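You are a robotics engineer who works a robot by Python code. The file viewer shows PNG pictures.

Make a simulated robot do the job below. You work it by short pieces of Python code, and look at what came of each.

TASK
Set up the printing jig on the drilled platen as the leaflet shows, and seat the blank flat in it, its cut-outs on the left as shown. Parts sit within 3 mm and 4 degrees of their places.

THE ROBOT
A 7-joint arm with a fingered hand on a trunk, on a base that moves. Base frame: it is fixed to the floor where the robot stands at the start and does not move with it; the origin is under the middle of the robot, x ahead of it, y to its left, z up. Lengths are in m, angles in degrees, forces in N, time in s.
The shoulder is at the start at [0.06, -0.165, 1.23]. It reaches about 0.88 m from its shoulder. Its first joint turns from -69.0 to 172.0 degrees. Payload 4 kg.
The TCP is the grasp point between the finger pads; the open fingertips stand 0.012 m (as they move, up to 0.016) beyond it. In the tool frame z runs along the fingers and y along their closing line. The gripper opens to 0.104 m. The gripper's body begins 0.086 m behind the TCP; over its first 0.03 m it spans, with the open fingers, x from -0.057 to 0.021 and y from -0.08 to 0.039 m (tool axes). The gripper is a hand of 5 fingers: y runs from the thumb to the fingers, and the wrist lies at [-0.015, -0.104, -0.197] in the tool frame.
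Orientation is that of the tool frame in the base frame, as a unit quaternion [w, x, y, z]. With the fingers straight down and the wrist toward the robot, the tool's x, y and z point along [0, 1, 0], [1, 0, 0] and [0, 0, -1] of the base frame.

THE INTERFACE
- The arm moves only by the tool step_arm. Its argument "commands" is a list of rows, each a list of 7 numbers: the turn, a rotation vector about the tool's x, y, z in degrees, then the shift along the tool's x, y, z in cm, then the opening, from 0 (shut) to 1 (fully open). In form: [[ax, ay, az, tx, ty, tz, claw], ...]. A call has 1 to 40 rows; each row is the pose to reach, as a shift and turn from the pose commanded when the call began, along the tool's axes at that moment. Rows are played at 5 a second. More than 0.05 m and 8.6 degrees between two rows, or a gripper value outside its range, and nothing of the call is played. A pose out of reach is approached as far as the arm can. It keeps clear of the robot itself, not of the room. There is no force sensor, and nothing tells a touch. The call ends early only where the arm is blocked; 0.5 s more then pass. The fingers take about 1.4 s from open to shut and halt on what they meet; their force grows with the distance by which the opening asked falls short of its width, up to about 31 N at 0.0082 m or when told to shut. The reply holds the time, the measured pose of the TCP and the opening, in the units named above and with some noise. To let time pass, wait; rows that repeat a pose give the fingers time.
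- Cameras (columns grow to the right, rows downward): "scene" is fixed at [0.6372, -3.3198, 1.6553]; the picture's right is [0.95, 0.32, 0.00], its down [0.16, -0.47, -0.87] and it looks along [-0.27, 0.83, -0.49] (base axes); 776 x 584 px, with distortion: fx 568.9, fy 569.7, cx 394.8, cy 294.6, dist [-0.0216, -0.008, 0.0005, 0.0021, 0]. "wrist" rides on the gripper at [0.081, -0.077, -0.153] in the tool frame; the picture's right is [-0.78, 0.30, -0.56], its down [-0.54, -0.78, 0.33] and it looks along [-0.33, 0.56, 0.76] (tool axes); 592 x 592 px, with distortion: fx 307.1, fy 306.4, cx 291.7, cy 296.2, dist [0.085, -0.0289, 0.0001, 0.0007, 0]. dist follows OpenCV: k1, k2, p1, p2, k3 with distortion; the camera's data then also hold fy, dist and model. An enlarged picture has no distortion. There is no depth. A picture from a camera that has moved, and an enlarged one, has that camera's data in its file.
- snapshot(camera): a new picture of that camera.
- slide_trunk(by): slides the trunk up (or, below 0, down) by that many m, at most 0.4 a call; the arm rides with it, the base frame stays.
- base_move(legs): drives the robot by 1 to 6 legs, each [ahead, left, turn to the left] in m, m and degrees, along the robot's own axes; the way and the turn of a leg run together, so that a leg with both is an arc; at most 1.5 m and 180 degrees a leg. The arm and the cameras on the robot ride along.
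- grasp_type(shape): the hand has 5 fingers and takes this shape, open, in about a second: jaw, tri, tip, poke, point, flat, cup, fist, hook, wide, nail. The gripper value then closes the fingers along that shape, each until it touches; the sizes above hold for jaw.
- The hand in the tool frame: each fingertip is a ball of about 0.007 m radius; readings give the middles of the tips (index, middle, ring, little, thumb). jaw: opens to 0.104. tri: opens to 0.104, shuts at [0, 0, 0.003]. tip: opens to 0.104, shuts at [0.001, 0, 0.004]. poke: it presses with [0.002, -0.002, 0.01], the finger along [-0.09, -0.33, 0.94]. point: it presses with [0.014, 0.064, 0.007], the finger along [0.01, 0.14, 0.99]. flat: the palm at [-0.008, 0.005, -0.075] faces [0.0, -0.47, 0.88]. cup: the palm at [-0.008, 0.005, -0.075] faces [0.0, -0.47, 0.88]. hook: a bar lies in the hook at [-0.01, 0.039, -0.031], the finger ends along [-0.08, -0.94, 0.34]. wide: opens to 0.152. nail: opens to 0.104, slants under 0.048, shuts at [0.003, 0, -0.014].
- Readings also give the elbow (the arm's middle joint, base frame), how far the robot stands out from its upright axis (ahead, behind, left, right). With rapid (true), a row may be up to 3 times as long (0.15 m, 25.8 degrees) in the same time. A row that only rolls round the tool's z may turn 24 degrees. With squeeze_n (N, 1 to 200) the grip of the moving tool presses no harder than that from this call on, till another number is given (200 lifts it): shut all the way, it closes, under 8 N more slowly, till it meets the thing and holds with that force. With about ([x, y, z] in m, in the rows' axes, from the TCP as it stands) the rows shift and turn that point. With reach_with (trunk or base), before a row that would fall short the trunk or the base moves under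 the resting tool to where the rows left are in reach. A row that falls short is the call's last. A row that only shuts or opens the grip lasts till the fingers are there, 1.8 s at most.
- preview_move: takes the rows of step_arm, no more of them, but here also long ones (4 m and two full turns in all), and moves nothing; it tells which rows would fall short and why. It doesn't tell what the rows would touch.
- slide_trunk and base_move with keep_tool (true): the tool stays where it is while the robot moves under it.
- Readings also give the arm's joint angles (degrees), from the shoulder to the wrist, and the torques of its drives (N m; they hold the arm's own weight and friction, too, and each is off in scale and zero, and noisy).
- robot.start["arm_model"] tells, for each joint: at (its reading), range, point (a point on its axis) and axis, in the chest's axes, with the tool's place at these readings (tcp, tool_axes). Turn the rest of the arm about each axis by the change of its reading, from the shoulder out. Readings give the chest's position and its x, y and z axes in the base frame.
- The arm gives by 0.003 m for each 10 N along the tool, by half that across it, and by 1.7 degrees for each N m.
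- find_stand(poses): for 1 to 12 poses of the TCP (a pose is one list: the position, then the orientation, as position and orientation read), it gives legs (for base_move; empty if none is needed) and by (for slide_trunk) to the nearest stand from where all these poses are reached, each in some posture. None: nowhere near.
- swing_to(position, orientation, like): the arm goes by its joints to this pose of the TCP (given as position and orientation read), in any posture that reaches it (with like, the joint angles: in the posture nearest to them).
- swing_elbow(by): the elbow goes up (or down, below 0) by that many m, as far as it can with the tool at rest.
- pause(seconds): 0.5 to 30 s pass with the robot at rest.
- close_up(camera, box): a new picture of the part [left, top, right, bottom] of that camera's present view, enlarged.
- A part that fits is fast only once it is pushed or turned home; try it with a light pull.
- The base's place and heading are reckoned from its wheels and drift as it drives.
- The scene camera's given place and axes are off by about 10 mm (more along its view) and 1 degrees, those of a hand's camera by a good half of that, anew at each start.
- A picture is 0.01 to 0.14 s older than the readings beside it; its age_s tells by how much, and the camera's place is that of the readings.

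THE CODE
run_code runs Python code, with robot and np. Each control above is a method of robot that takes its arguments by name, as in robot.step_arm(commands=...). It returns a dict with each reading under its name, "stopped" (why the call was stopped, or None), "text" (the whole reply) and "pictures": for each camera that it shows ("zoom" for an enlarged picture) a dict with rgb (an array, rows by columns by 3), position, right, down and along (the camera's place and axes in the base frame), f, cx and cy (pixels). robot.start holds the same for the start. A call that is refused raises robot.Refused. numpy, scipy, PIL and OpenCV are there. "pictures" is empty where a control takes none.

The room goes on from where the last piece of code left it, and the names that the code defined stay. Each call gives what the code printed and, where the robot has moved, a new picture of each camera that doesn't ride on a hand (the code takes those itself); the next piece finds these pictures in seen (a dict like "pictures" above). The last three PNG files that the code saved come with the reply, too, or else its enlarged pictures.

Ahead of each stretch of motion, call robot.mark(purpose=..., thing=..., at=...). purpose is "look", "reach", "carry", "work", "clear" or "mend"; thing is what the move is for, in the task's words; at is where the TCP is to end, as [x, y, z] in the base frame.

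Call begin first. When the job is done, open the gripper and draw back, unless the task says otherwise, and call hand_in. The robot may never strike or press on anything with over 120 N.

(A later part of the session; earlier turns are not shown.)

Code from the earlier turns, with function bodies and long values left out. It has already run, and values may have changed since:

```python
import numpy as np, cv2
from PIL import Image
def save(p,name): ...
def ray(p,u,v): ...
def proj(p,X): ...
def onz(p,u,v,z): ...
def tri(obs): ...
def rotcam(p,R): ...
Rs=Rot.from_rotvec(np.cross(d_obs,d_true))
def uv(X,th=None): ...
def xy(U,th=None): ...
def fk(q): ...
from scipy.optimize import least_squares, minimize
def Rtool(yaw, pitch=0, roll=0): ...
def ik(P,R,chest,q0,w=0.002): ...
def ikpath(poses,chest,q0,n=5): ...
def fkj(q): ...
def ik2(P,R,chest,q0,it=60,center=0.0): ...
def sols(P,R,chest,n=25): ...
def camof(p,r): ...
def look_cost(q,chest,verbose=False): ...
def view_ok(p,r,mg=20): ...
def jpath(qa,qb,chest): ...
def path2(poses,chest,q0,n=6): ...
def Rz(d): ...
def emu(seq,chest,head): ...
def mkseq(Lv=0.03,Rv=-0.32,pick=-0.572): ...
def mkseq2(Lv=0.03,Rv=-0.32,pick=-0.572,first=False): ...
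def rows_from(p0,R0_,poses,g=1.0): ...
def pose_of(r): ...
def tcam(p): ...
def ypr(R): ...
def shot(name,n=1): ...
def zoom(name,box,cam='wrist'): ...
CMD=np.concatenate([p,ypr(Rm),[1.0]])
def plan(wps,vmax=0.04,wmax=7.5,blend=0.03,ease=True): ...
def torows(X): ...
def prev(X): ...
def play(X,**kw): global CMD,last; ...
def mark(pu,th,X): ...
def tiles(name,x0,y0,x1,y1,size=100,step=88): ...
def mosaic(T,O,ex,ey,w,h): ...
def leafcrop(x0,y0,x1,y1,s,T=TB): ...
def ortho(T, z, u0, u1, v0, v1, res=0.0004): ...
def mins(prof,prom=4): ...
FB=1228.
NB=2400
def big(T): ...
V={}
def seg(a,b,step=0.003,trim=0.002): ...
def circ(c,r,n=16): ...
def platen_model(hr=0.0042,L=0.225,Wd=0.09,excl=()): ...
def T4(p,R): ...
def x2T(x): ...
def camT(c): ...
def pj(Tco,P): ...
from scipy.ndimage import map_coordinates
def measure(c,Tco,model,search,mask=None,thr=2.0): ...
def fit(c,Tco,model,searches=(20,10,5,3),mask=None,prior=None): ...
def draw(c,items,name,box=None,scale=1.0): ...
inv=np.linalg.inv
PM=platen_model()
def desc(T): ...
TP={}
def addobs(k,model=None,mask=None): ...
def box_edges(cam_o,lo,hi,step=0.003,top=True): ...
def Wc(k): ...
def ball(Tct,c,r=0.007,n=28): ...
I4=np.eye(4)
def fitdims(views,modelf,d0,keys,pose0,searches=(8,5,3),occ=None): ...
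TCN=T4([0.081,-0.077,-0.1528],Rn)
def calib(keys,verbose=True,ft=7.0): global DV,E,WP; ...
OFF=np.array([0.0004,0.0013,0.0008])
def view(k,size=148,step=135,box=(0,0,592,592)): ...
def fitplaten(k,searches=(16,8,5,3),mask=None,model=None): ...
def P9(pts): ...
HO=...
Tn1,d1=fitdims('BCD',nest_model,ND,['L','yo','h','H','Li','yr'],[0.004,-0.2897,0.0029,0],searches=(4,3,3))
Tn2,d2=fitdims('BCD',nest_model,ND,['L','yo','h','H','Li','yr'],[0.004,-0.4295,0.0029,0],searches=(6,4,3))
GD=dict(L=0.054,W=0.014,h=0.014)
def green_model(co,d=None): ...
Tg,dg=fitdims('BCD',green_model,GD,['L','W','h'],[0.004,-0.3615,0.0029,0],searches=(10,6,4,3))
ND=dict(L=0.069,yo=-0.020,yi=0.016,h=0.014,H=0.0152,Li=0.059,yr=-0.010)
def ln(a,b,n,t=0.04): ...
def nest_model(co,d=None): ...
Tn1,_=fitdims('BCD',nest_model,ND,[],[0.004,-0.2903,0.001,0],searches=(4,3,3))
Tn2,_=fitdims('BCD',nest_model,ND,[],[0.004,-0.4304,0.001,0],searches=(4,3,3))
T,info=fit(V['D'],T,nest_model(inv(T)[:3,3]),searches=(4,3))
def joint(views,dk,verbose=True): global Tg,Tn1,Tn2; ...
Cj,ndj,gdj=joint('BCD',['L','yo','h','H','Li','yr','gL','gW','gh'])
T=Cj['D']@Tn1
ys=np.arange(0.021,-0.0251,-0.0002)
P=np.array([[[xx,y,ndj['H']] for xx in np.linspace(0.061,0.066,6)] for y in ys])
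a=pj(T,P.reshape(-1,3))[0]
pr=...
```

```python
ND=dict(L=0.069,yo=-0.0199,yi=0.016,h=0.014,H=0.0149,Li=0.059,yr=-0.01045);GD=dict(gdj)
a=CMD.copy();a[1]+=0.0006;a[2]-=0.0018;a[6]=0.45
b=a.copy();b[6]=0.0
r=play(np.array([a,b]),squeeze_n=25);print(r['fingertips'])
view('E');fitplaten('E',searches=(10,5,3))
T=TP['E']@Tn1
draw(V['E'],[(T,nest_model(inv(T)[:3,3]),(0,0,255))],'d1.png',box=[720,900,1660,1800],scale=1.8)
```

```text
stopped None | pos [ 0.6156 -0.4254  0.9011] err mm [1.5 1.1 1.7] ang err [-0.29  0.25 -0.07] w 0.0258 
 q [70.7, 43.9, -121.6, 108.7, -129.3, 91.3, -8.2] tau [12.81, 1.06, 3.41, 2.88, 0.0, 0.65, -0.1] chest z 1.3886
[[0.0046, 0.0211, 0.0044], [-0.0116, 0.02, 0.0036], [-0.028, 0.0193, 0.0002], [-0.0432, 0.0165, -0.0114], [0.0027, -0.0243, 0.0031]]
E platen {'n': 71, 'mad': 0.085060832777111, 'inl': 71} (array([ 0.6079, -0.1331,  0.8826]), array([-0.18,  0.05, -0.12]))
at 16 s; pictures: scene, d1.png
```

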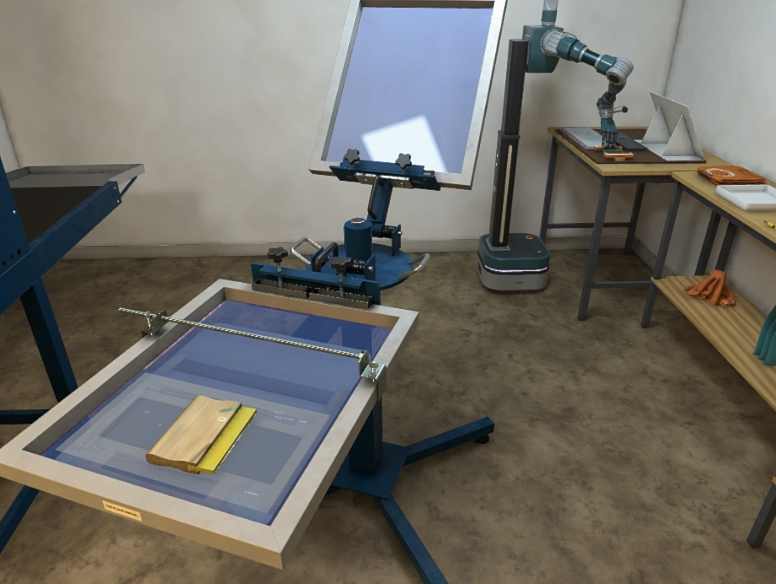

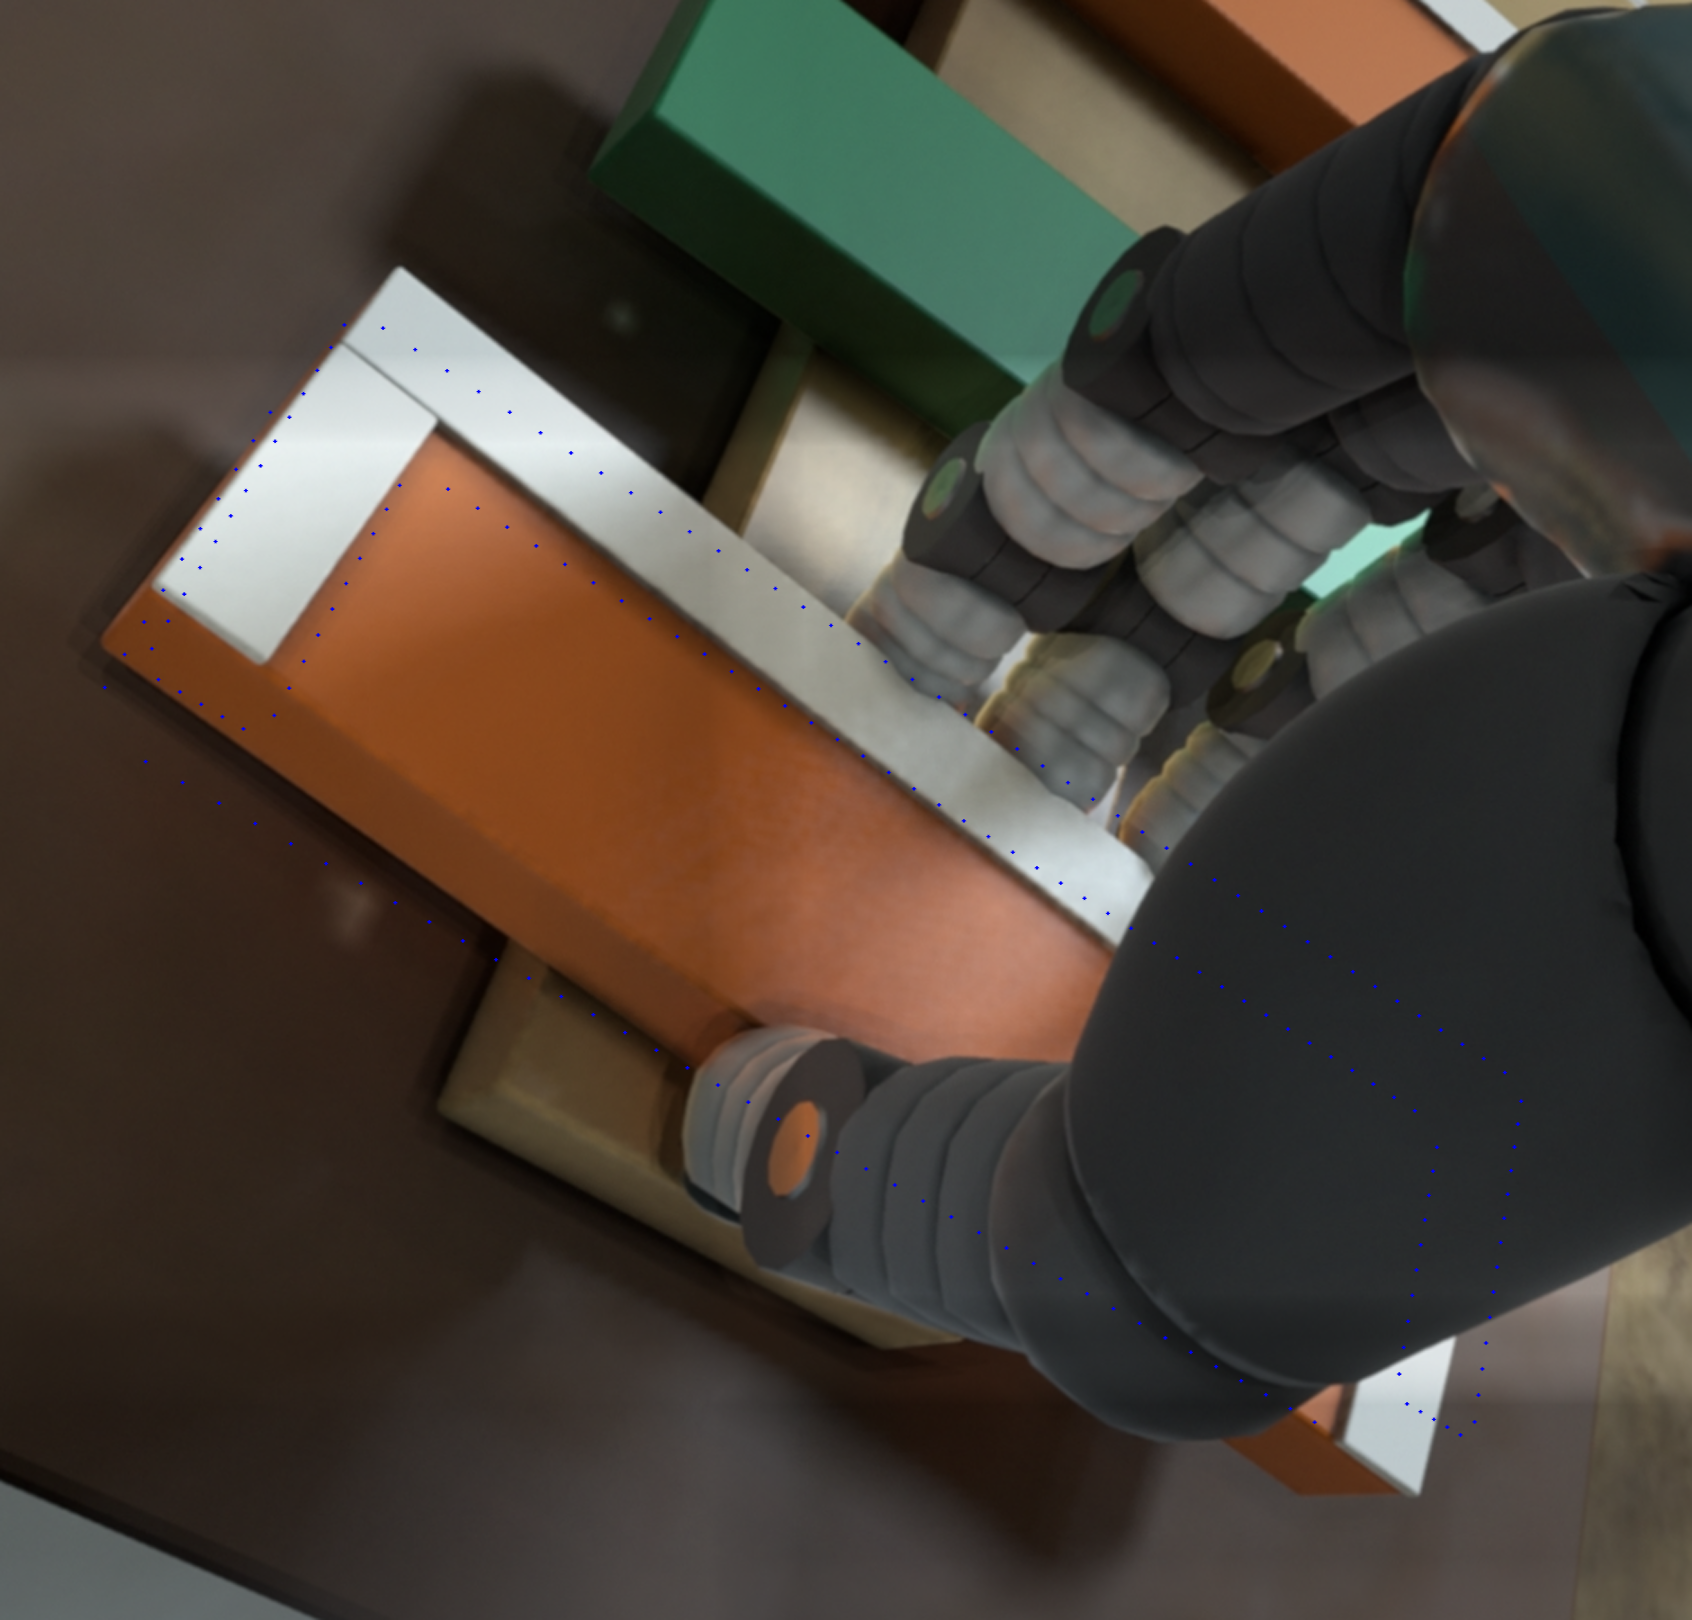

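```python
KB=np.array([[FB,0,NB/2],[0,FB,NB/2],[0,0,1]])
def pnp(P,px,T0):
    s=least_squares(lambda x:(pj(T0@x2T(x),np.array(P,float))[0]-px).ravel(),np.zeros(6),x_scale=[1e-3]*3+[1e-2]*3);print('pnp rms',np.sqrt(np.mean(s.fun**2)));return T0@x2T(s.x)
def D18(pts,o=(720,900),s=1.8): return np.array(pts,float)/s+np.array(o)
L,yo,yi,h,H,Li,yr=[ND[k] for k in('L','yo','yi','h','H','Li','yr')]
T=pnp([(L,yo,H),(L,yi,H),(Li,yi,H),(Li,yr,H),(-L,yi,H),(-Li,yi,H),(L,yi,0),(-L,yi,0)],D18([(400,266),(153,585),(263,661),(438,417),(1419,1494),(1343,1437),(102,642),(1299,1494)]),TP['E']@Tn1)
HC=[tuple(p) for p in D18([(675,1100),(700,1040),(770,1015),(1060,1050),(1075,1000),(1140,880),(1100,850),(820,640),(900,540),(1060,350),(1160,220),(1560,0),(3000,300),(3000,2500),(2000,2000),(1700,1230),(1460,1340),(1320,1395),(1190,1450),(1030,1370),(750,1275),(680,1190)])]
V['E']['occ']=[HC]
T,info=fit(V['E'],T,nest_model(inv(T)[:3,3]),searches=(5,3,3));print(info,'in platen',desc(inv(TP['E'])@T),'in tool',desc(TCN@E@T))
TH1=T
draw(V['E'],[(T,nest_model(inv(T)[:3,3]),(0,0,255))],'d1.png',box=[720,900,1660,1800],scale=1.8)
```

```text
pnp rms 1.1010609602214423
{'n': 101, 'mad': 0.366327672453707, 'inl': 95} in platen (array([ 0.0052, -0.2904,  0.0011]), array([-4.96, -0.84, -1.33])) in tool (array([-0.0034, -0.0026,  0.0148]), array([  4.78,   0.83, 178.25]))
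at 16 s; pictures: d1.png
```

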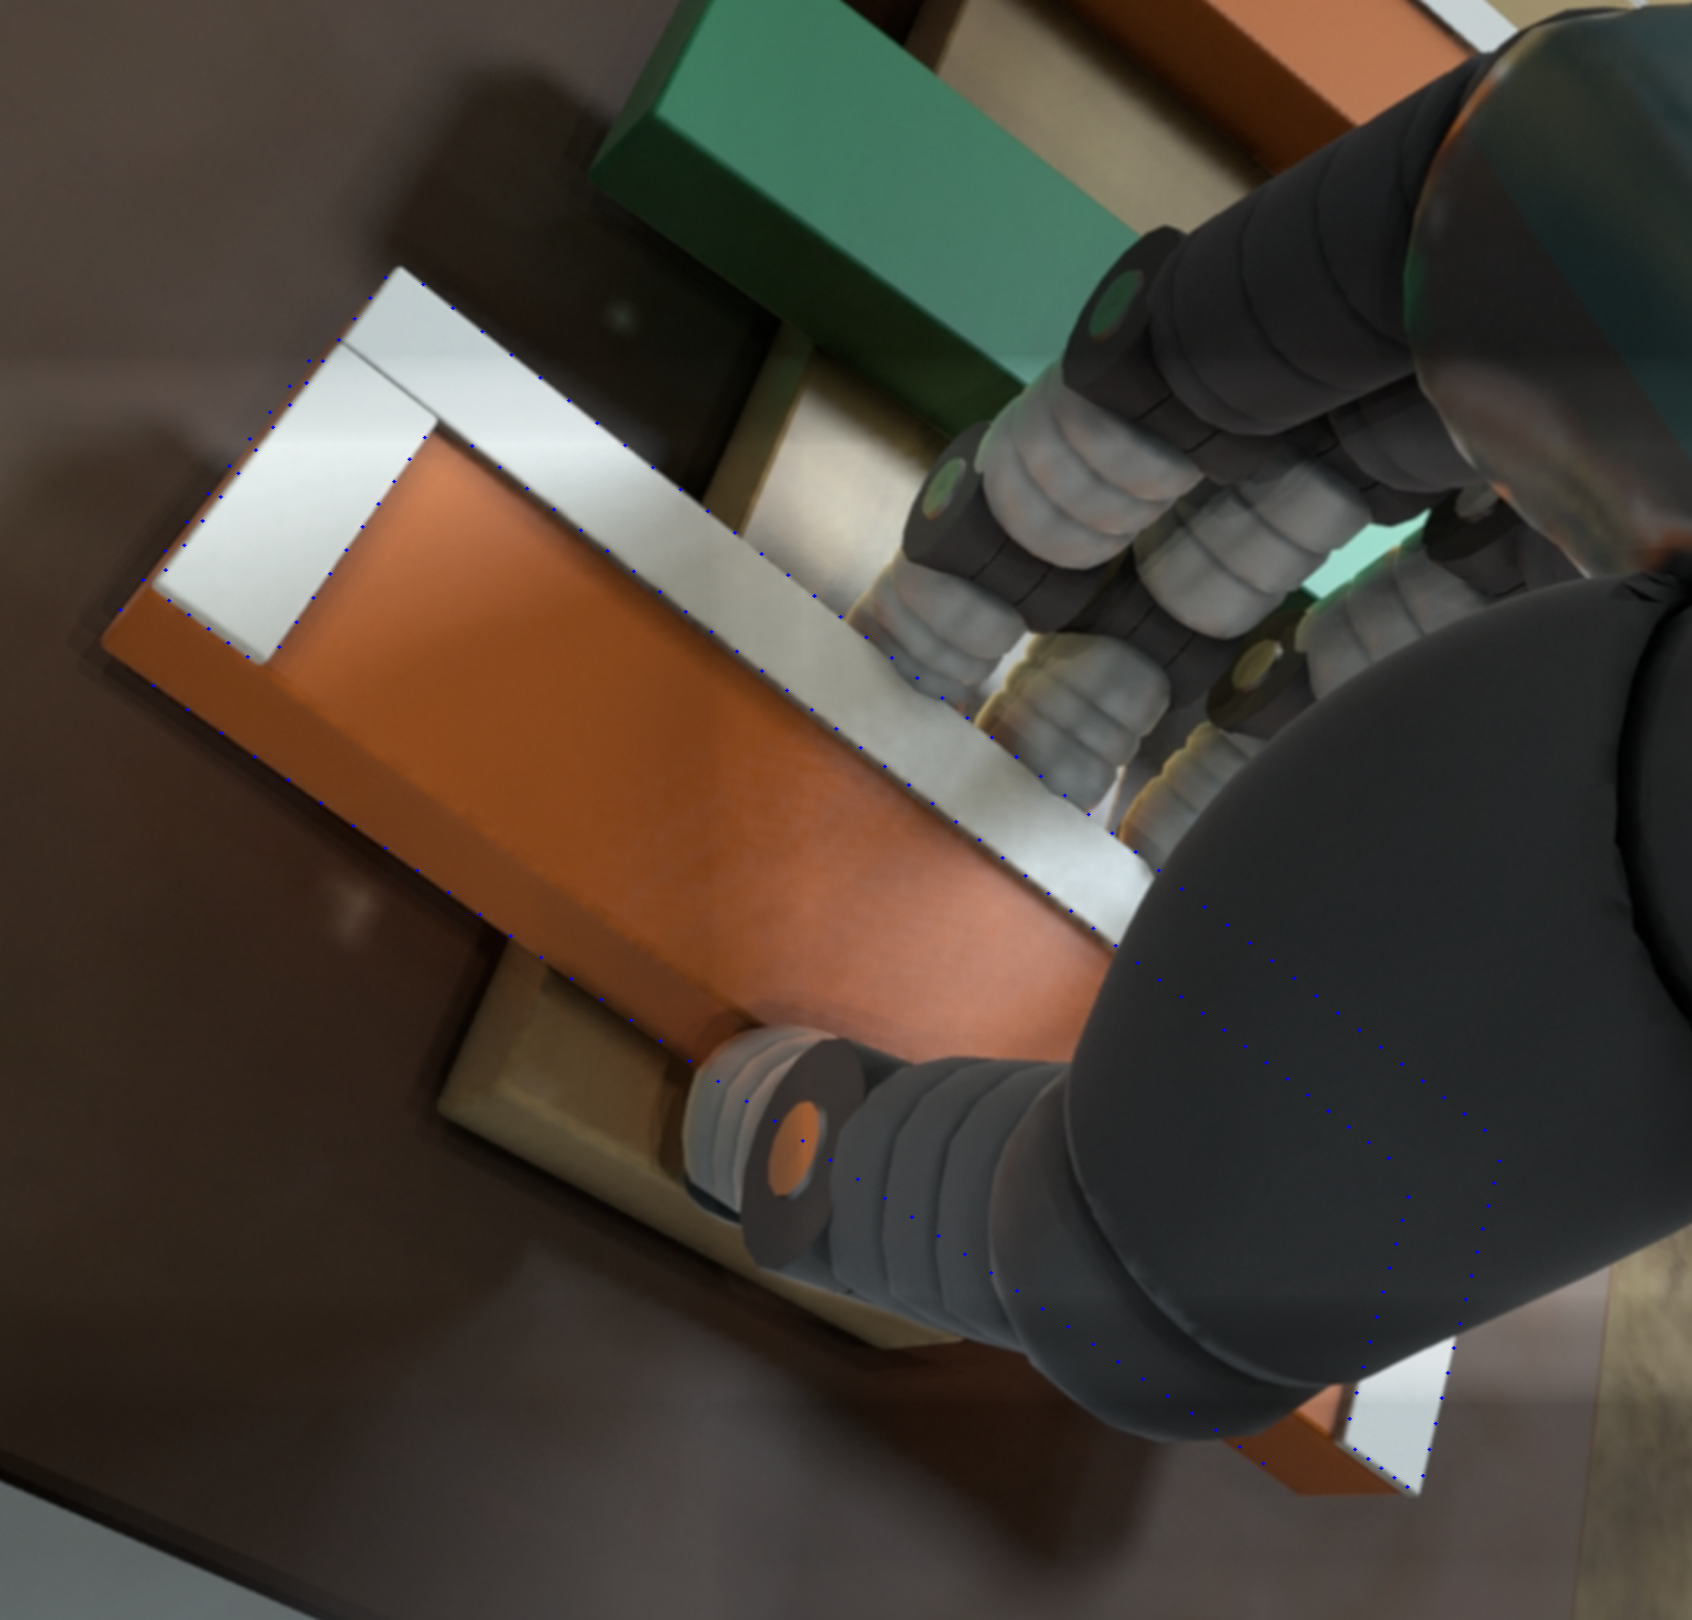

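```python
def cmdT(c=None):
    c=CMD if c is None else c
    return T4(c[:3],Rtool(*c[3:6]))
def T2cmd(T,g,ref=None):
    ref=CMD if ref is None else ref
    e=ypr(T[:3,:3]);e[0]=ref[3]+(e[0]-ref[3]+180)%360-180
    return np.concatenate([T[:3,3],e,[g]])
def retarget(cur,des,g=0.0):
    # cur, des: the part's pose in the platen frame; the commanded tool pose follows (shift and turn about the part's origin)
    Rw=WP[:3,:3];dR=Rw@des[:3,:3]@cur[:3,:3].T@Rw.T;dp=Rw@(des[:3,3]-cur[:3,3])
    o=(WP@cur)[:3,3]-OFF;T=cmdT();p=o+dR@(T[:3,3]-o)+dp
    return T2cmd(T4(p,dR@T[:3,:3]),g)
OFF=np.array([0.0008,0.0015,0.0012])
cur=T4([0.0052,-0.2904,0.002],Rz(-4.96))
hv=retarget(cur,T4([0,-0.17,0.018],np.eye(3)));print(hv)
u1=CMD.copy();u1[2]+=0.032;u2=hv.copy();u2[2]=u1[2]
X=plan([u1,u2,hv],vmax=0.022,blend=0.015)
if prev(X):
    mark('carry','orange nest (right end of the jig)',hv);r=play(X);print(r['fingertips'])
    view('F');V['F']['occ']=[HC]
    z=zoom('sF',[575,132,635,166],'scene')
    T,info=fit(V['F'],TH1,nest_model(inv(TH1)[:3,3]),searches=(12,6,3));TH1=T;print(info,'in tool',desc(TCN@E@T))
    Tp0=inv(Wc('F'))@WP
    draw(V['F'],[(T,nest_model(inv(T)[:3,3]),(0,0,255)),(Tp0,PM,(255,0,0))],'d1.png',box=[0,500,1900,2300],scale=0.9)
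```

```text
[  0.6092  -0.3059   0.9153 -85.04     0.0089  -0.0028   0.    ]
9 rows; in reach
stopped None | pos [ 0.609  -0.3042  0.9169] err mm [-0.2  1.6  1.6] ang err [ 0.03 -0.18 -0.27] w 0.0237 
 q [68.8, 26.9, -117.4, 107.8, -123.5, 100.6, -1.2] tau [14.01, -0.17, 3.71, 2.87, -0.07, 0.71, -0.17] chest z 1.3897
[[0.0057, 0.0213, 0.004], [-0.0103, 0.021, 0.0037], [-0.0272, 0.0194, 0.0018], [-0.0432, 0.0165, -0.0114], [0.0005, -0.0243, 0.0034]]
{'n': 107, 'mad': 0.36453440897634914, 'inl': 91} in tool (array([-0.0042, -0.0025,  0.0156]), array([  1.46,   1.32, 178.05]))
at 18 s; pictures: scene, sF.png, d1.png
```

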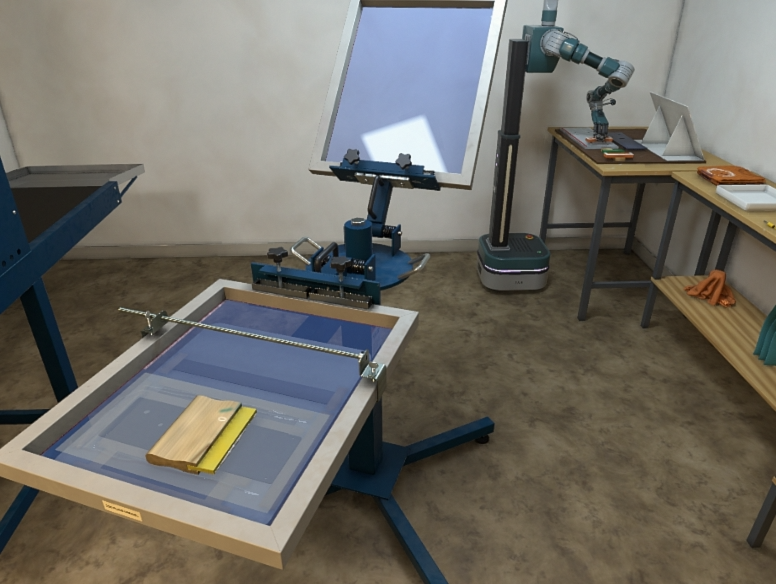

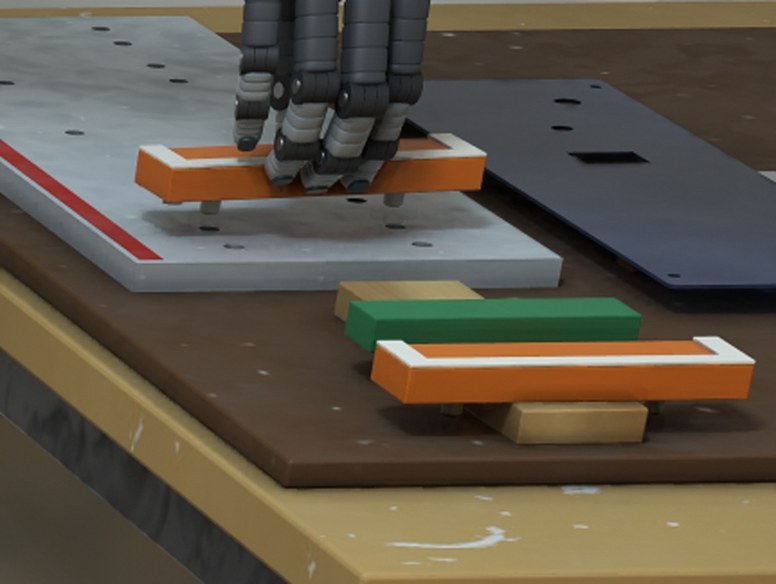

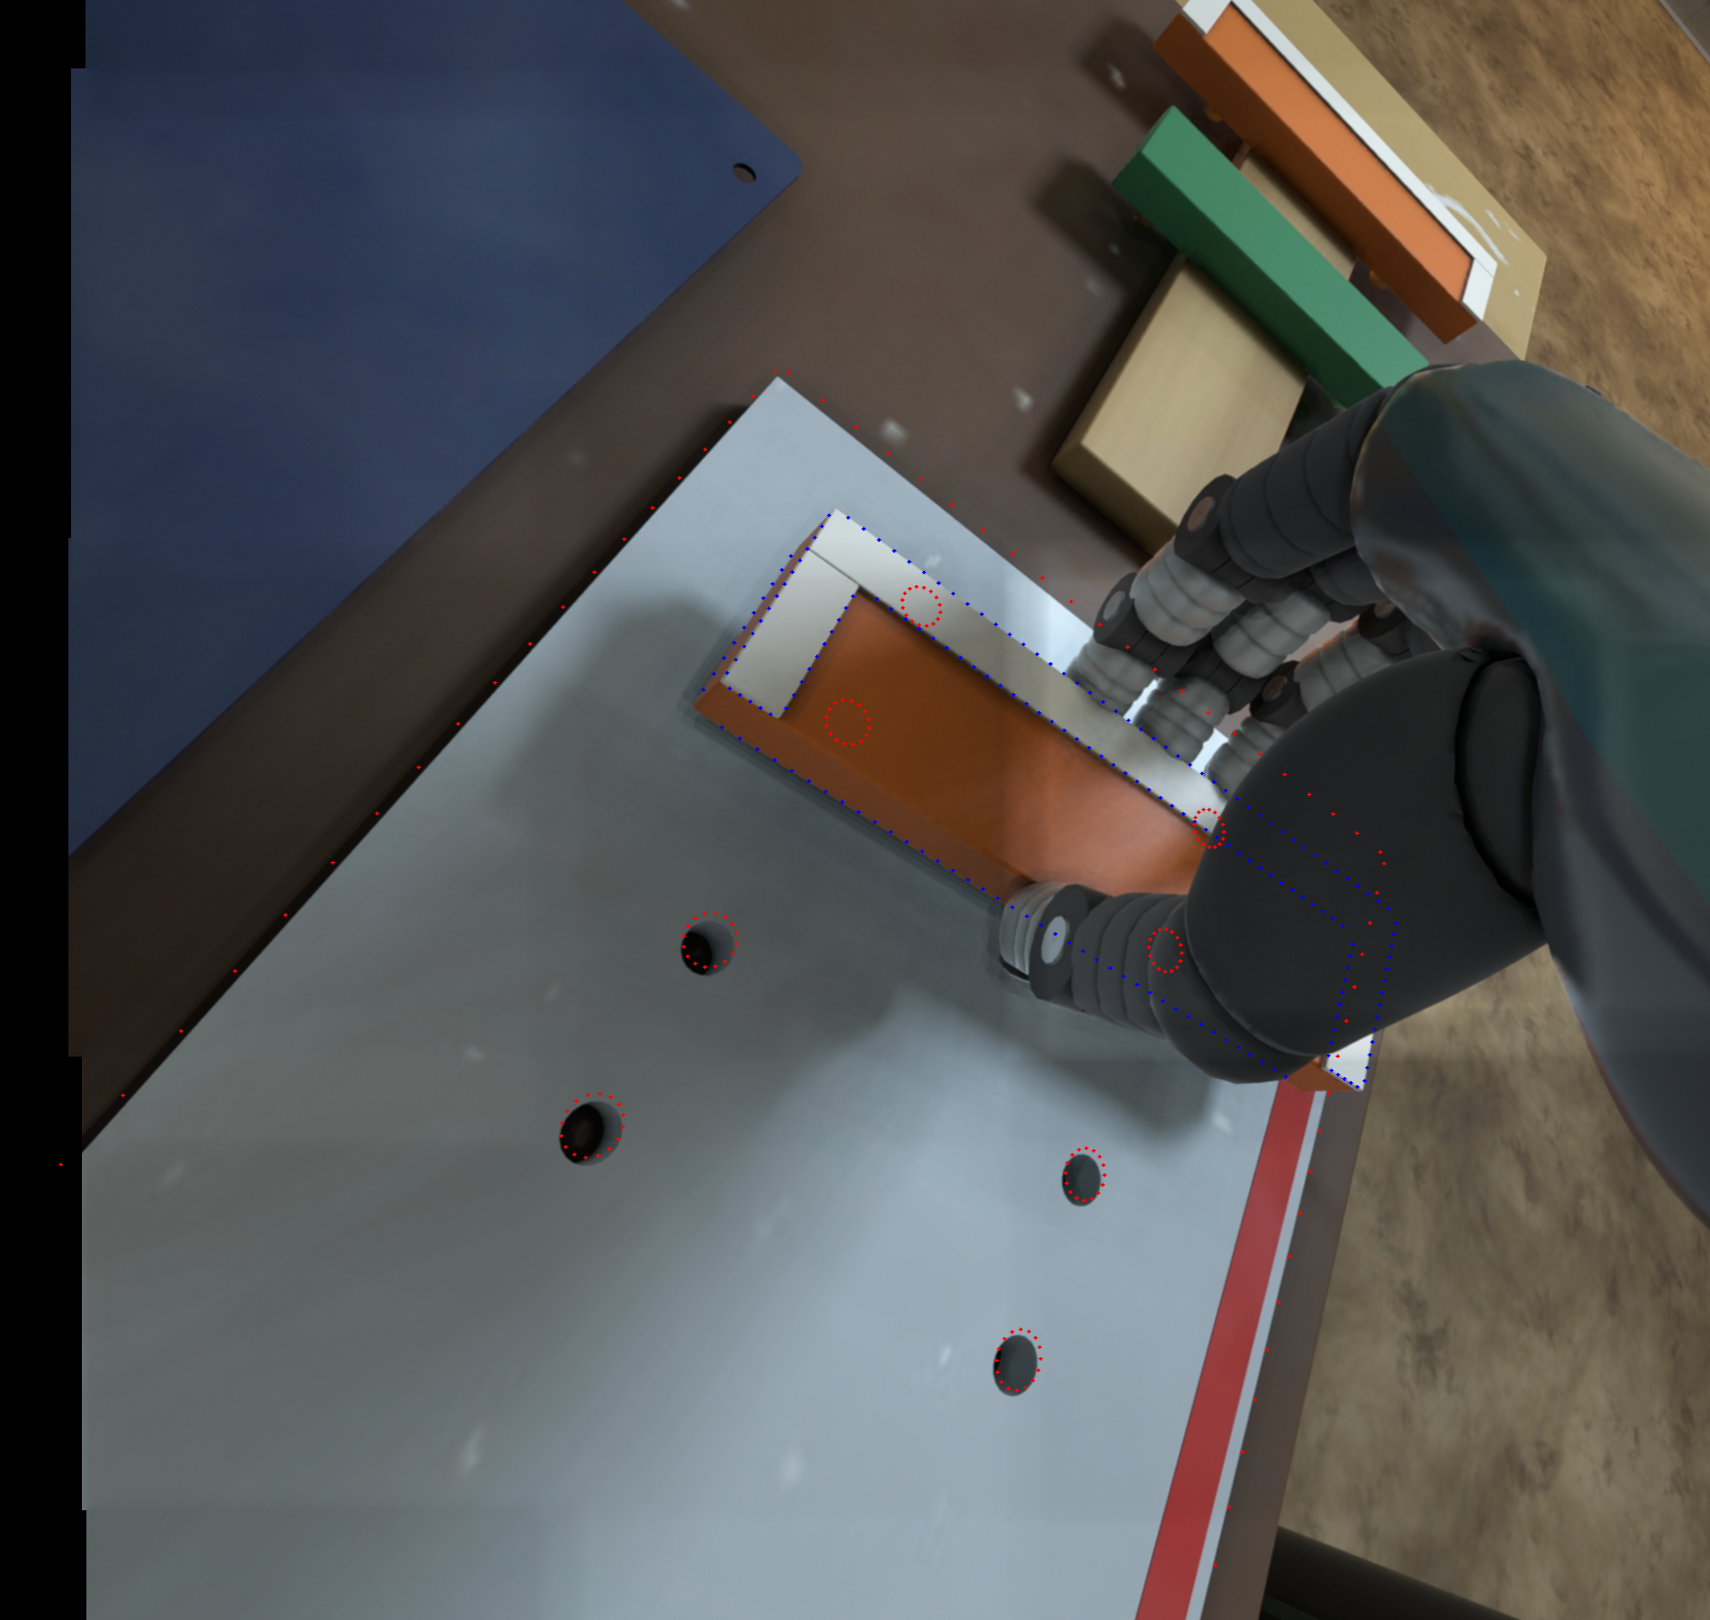

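```python
def pjc(c,Tco,P):
    Q=P@Tco[:3,:3].T+Tco[:3,3];return Q[:,:2]/Q[:,2:]*c['f']+np.array([c['cx'],c['cy']]),Q[:,2]
def measure(c,Tco,model,search,mask=None,thr=2.0):
    P=np.array([m[0] for m in model]);D=np.array([m[1] for m in model]);Hh,Wd=c['img'].shape[:2]
    a,z=pjc(c,Tco,P);b,_=pjc(c,Tco,P+D*1e-4);t=b-a;t/=np.linalg.norm(t,axis=1)[:,None];n=np.stack([-t[:,1],t[:,0]],1)
    ok=(z>0.02)&(a.min(1)>search+5)&(a[:,0]<Wd-search-5)&(a[:,1]<Hh-search-5);idx=np.where(ok)[0]
    idx=idx[c['valid'][a[idx,1].astype(int),a[idx,0].astype(int)]]
    for poly in (c.get('occ',[])+(mask or [])):
        idx=np.array([i for i in idx if cv2.pointPolygonTest(np.float32(poly),(float(a[i,0]),float(a[i,1])),True)<-4],int)
    if len(idx)==0: return idx,np.zeros((0,2)),np.zeros((0,2))
    s=np.arange(-search-1,search+1.01,0.5);prof=0
    for o in(-1.5,0,1.5):
        xyq=a[idx,None,:]+n[idx,None,:]*s[None,:,None]+t[idx,None,:]*o
        prof=prof+np.stack([map_coordinates(c['img'][...,k],[xyq[...,1],xyq[...,0]],order=1) for k in range(3)],-1)/3
    g=np.linalg.norm(prof[:,2:]-prof[:,:-2],axis=2);ss=s[1:-1]
    k=np.argmax(g*np.exp(-0.5*(ss/(search*1.0))**2),1);out=[];keep=[]
    for j,kk in enumerate(k):
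        while 0<kk<len(ss)-1 and g[j,kk+1]>g[j,kk]:kk+=1
        while 0<kk<len(ss)-1 and g[j,kk-1]>g[j,kk]:kk-=1
        if kk==0 or kk==len(ss)-1 or g[j,kk]<thr: continue
        lo=kk;hi=kk
        while lo>0 and g[j,lo-1]>0.6*g[j,kk] and g[j,lo-1]<=g[j,lo]:lo-=1
        while hi<len(ss)-1 and g[j,hi+1]>0.6*g[j,kk] and g[j,hi+1]<=g[j,hi]:hi+=1
        w=g[j,lo:hi+1]-0.6*g[j,kk]+1e-6
        out.append(a[idx[j]]+n[idx[j]]*np.sum(w*ss[lo:hi+1])/w.sum());keep.append(j)
    keep=np.array(keep,int)
    return idx[keep],np.array(out).reshape(-1,2),n[idx[keep]]
def draw(c,items,name,box=None,scale=1.0):
    im=c['rgb'].copy();allp=[];Hh,Wd=im.shape[:2]
    for Tco,model,col in items:
        a,z=pjc(c,Tco,np.array([m[0] for m in model]));a=a[(z>0.02)&(a.min(1)>0)&(a[:,0]<Wd)&(a[:,1]<Hh)];allp.append((a,col))
    if box is None: box=[0,0,Wd,Hh]
    box=[int(b) for b in box];im=im[box[1]:box[3],box[0]:box[2]]
    im=cv2.resize(im,None,fx=scale,fy=scale,interpolation=cv2.INTER_CUBIC)
    for a,col in allp:
        for x,y in a: cv2.circle(im,(int(((x-box[0]+0.5)*scale-0.5)*16),int(((y-box[1]+0.5)*scale-0.5)*16)),20,col,-1,cv2.LINE_AA,4)
    Image.fromarray(im).save(name)
SBOX=[558,120,638,164]
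def sview(k,box=SBOX,n=4):
    ps=[robot.close_up(camera='scene',box=box)['pictures']['zoom'] for _ in range(n)]
    c=tcam(rotcam(ps[0],Rs));c['rgb']=np.round(np.mean([p['rgb'] for p in ps],0)).astype(np.uint8)
    M=np.stack([c['right'],c['down'],c['along']],1);u_,_,v_=np.linalg.svd(M);c['R']=u_@v_
    c['img']=cv2.GaussianBlur(c['rgb'].astype(np.float32),(0,0),0.6);c['valid']=np.ones(c['rgb'].shape[:2],bool);V['s'+k]=c;return c
def hull(c,Tco,lo,hi):
    P=np.array([[x,y,z] for x in(lo[0],hi[0]) for y in(lo[1],hi[1]) for z in(lo[2],hi[2])]);return [tuple(p) for p in cv2.convexHull(pjc(c,Tco,P)[0].astype(np.float32))[:,0]]
NBOX=((-0.070,-0.021,-0.001),(0.070,0.017,0.016))
fitplaten('F',mask=[hull(V['F'],TH1,*NBOX)]);addobs('F',mask=[hull(V['F'],TH1,*NBOX)])
cur=inv(TP['F'])@TH1;print('nest in platen (wrist only)',desc(cur))
c=sview('F');TS=inv(camT(c))@WP
draw(c,[(TS,PM,(255,0,0)),(TS@cur,nest_model(inv(TS@cur)[:3,3]),(0,0,255))],'d1.png',scale=2.3)
```

```text
F platen {'n': 104, 'mad': 0.12401198536897638, 'inl': 104} (array([ 0.607 , -0.1331,  0.8838]), array([-0.08,  0.18,  0.19]))
nest in platen (wrist only) (array([-0.0024, -0.1696,  0.0162]), array([ 3.48, -1.31, -2.05]))
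at 18 s; pictures: d1.png
```

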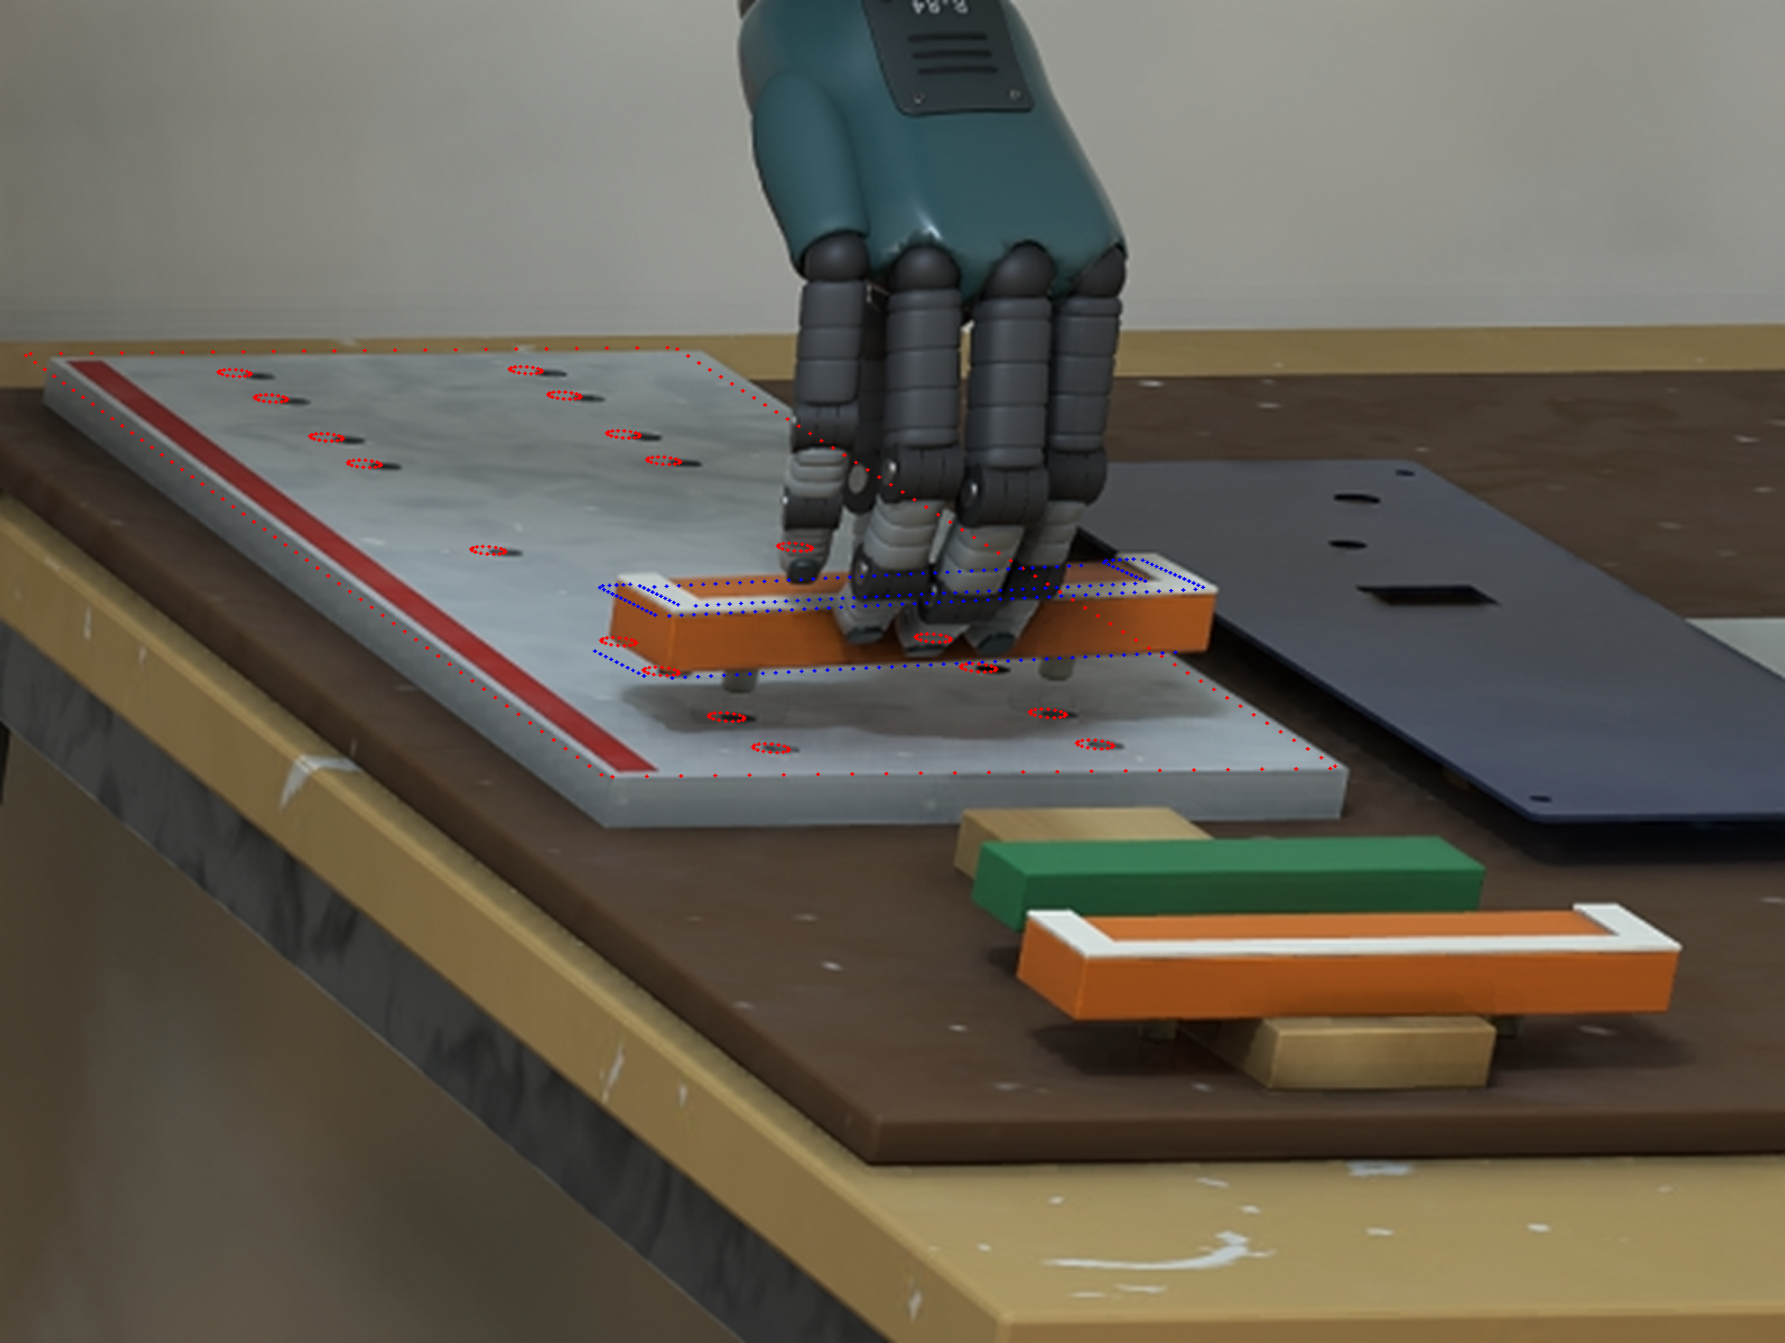

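```python
c=V['sF'];gray=c['rgb'].astype(float).mean(2)
def blob(x,y,w=11,hh=5):
    for _ in range(3):
        xi,yi_=int(round(x)),int(round(y));pa=gray[yi_-hh:yi_+hh+1,xi-w:xi+w+1];bg=np.median(np.r_[pa[0],pa[-1]]);wt=np.clip(bg-pa-0.25*(bg-pa.min()),0,None)
        gy,gx=np.mgrid[yi_-hh:yi_+hh+1,xi-w:xi+w+1];x,y=(wt*gx).sum()/wt.sum(),(wt*gy).sum()/wt.sum()
    return x,y
hs={(-.04,.2):(258,376),(.04,.2):(549,373),(-.04,.17):(293,401),(.04,.17):(588,398),(-.04,.125):(348,440),(.04,.125):(644,437),(-.04,.095):(384,466),(.04,.095):(684,463),(-.04,0):(506,553),(-.04,-.17):(737,718),(.04,-.17):(1060,714),(-.04,-.2):(782,749),(.04,-.2):(1106,745)}
P3=np.array([k+(0,) for k in hs]);px=np.array([blob(x/2.3-0.28,y/2.3-0.28) for x,y in hs.values()])
TS0=inv(camT(c))@WP
def f(x):
    T=TS0@x2T(x);return np.concatenate([(pjc(c,T,P3)[0]-px).ravel()/0.2,(inv(T)[:3,3]-inv(TS0)[:3,3])/0.03])
s=least_squares(f,np.zeros(6),x_scale=1e-3);TS=TS0@x2T(s.x);print(np.round(s.fun[:-3]*0.2,2),s.fun[-3:]*0.03,inv(TS)[:3,3])
HS=[(x/2.3,y/2.3) for x,y in [(730,0),(1130,0),(1130,480),(1080,540),(1070,610),(1020,662),(830,662),(825,590),(775,585),(780,440)]]
c['occ']=[HS]
def fit2(obs,T,modelf,searches=((5,4),(3,3),(3,3)),prior=None):
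    # obs: (view, platen pose in that camera, weight, masks); T: the part's pose in the platen frame
    for sr in searches:
        ms=[]
        for k,Tp,w,mask in obs:
            m=modelf(inv(Tp@T)[:3,3]);idx,q,n=measure(V[k],Tp@T,m,sr[1] if k[0]=='s' else sr[0],mask);ms.append((k,Tp,w,np.array([a[0] for a in m])[idx],q,n))
        def f(x,parts=False):
            res=[np.sum((pjc(V[k],Tp@T@x2T(x),P)[0]-q)*n,1)*w for k,Tp,w,P,q,n in ms]
            if parts:return res
            if prior: res.append(prior(T@x2T(x)))
            return np.concatenate(res)
        s=least_squares(f,np.zeros(6),loss='cauchy',f_scale=0.7,x_scale=[1e-3]*3+[1e-2]*3);T=T@x2T(s.x)
    print('fit',desc(T),[(m[0],len(r),round(float(np.median(np.abs(r))),2)) for m,r in zip(ms,f(np.zeros(6),True)) if len(r)])
    return T
def nest_model2(co):
    if np.linalg.norm(co)<1.5:
        m=nest_model(co)
        return [a for a in m if not(abs(a[0][1]-ND['yi'])<1e-6 and abs(a[0][2]-ND['H'])<1e-6 and co[1]>0.016)]
    L,yo,yi,h,H,Li,yr=[ND[k] for k in('L','yo','yi','h','H','Li','yr')];m=[]
    if co[1]<0:
        m+=ln((-L,yo,0),(L,yo,0),50)+ln((-L,yo,h),(L,yo,h),50)+ln((-Li,yi,h),(Li,yi,h),40)+ln((-Li,yr,H),(Li,yr,H),40)
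        m+=ln((-L,yi,0),(-L,yi,h),5,.2)+ln((L,yo,0),(L,yo,h),5,.2)+ln((-L,yi,0),(-L,yo,0),8,.15)+ln((-L,yi,H),(-Li,yi,H),4,.25)+ln((L,yi,H),(Li,yi,H),4,.25)+ln((L,yi,H),(L,yo,H),8,.15)
    else:
        m+=ln((-L,yi,0),(L,yi,0),50)+ln((-L,yo,H),(L,yo,H),50)
        m+=ln((L,yo,0),(L,yo,h),5,.2)+ln((-L,yi,0),(-L,yi,h),5,.2)+ln((L,yi,0),(L,yo,0),8,.15)+ln((-L,yi,H),(-L,yo,H),8,.15)
    return m
cur=fit2([('F',TP['F'],1,None),('sF',TS,2,None)],cur,nest_model2,searches=((5,6),(4,4),(3,3),(3,3)))
def pins(r=0.004,ln_=0.010):
    m=[]
    for x in(-0.04,0.04): m+=circ([x,0,-ln_],r,12)
    return m
draw(c,[(TS,PM,(255,0,0)),(TS@cur,nest_model2(inv(TS@cur)[:3,3]),(0,0,255)),(TS@cur,pins(),(0,255,0)),(TS@Tn2,nest_model2(inv(TS@Tn2)[:3,3]),(0,0,255))],'d1.png',box=[240,210,750,480],scale=3.6)
T=TP['F']@cur;draw(V['F'],[(T,nest_model2(inv(T)[:3,3]),(0,0,255))],'d2.png',box=[720,1000,1660,1800],scale=1.8)
```

```text
[-0.01  0.02  0.12 -0.01  0.44  0.1   0.15  0.04 -0.13 -0.03 -0.29 -0.07
  0.1   0.07 -0.31 -0.03 -0.28 -0.13 -0.3  -0.2   0.07 -0.07  0.25  0.18
  0.18  0.13] [ 0.026  -0.0242  0.0025] [-1.2477 -3.2064  0.7684]
fit (array([-0.0025, -0.1683,  0.0178]), array([ 2.98, -0.87,  0.18])) [('F', 98, 0.29), ('sF', 106, 0.75)]
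at 18 s; pictures: d1.png, d2.png
```

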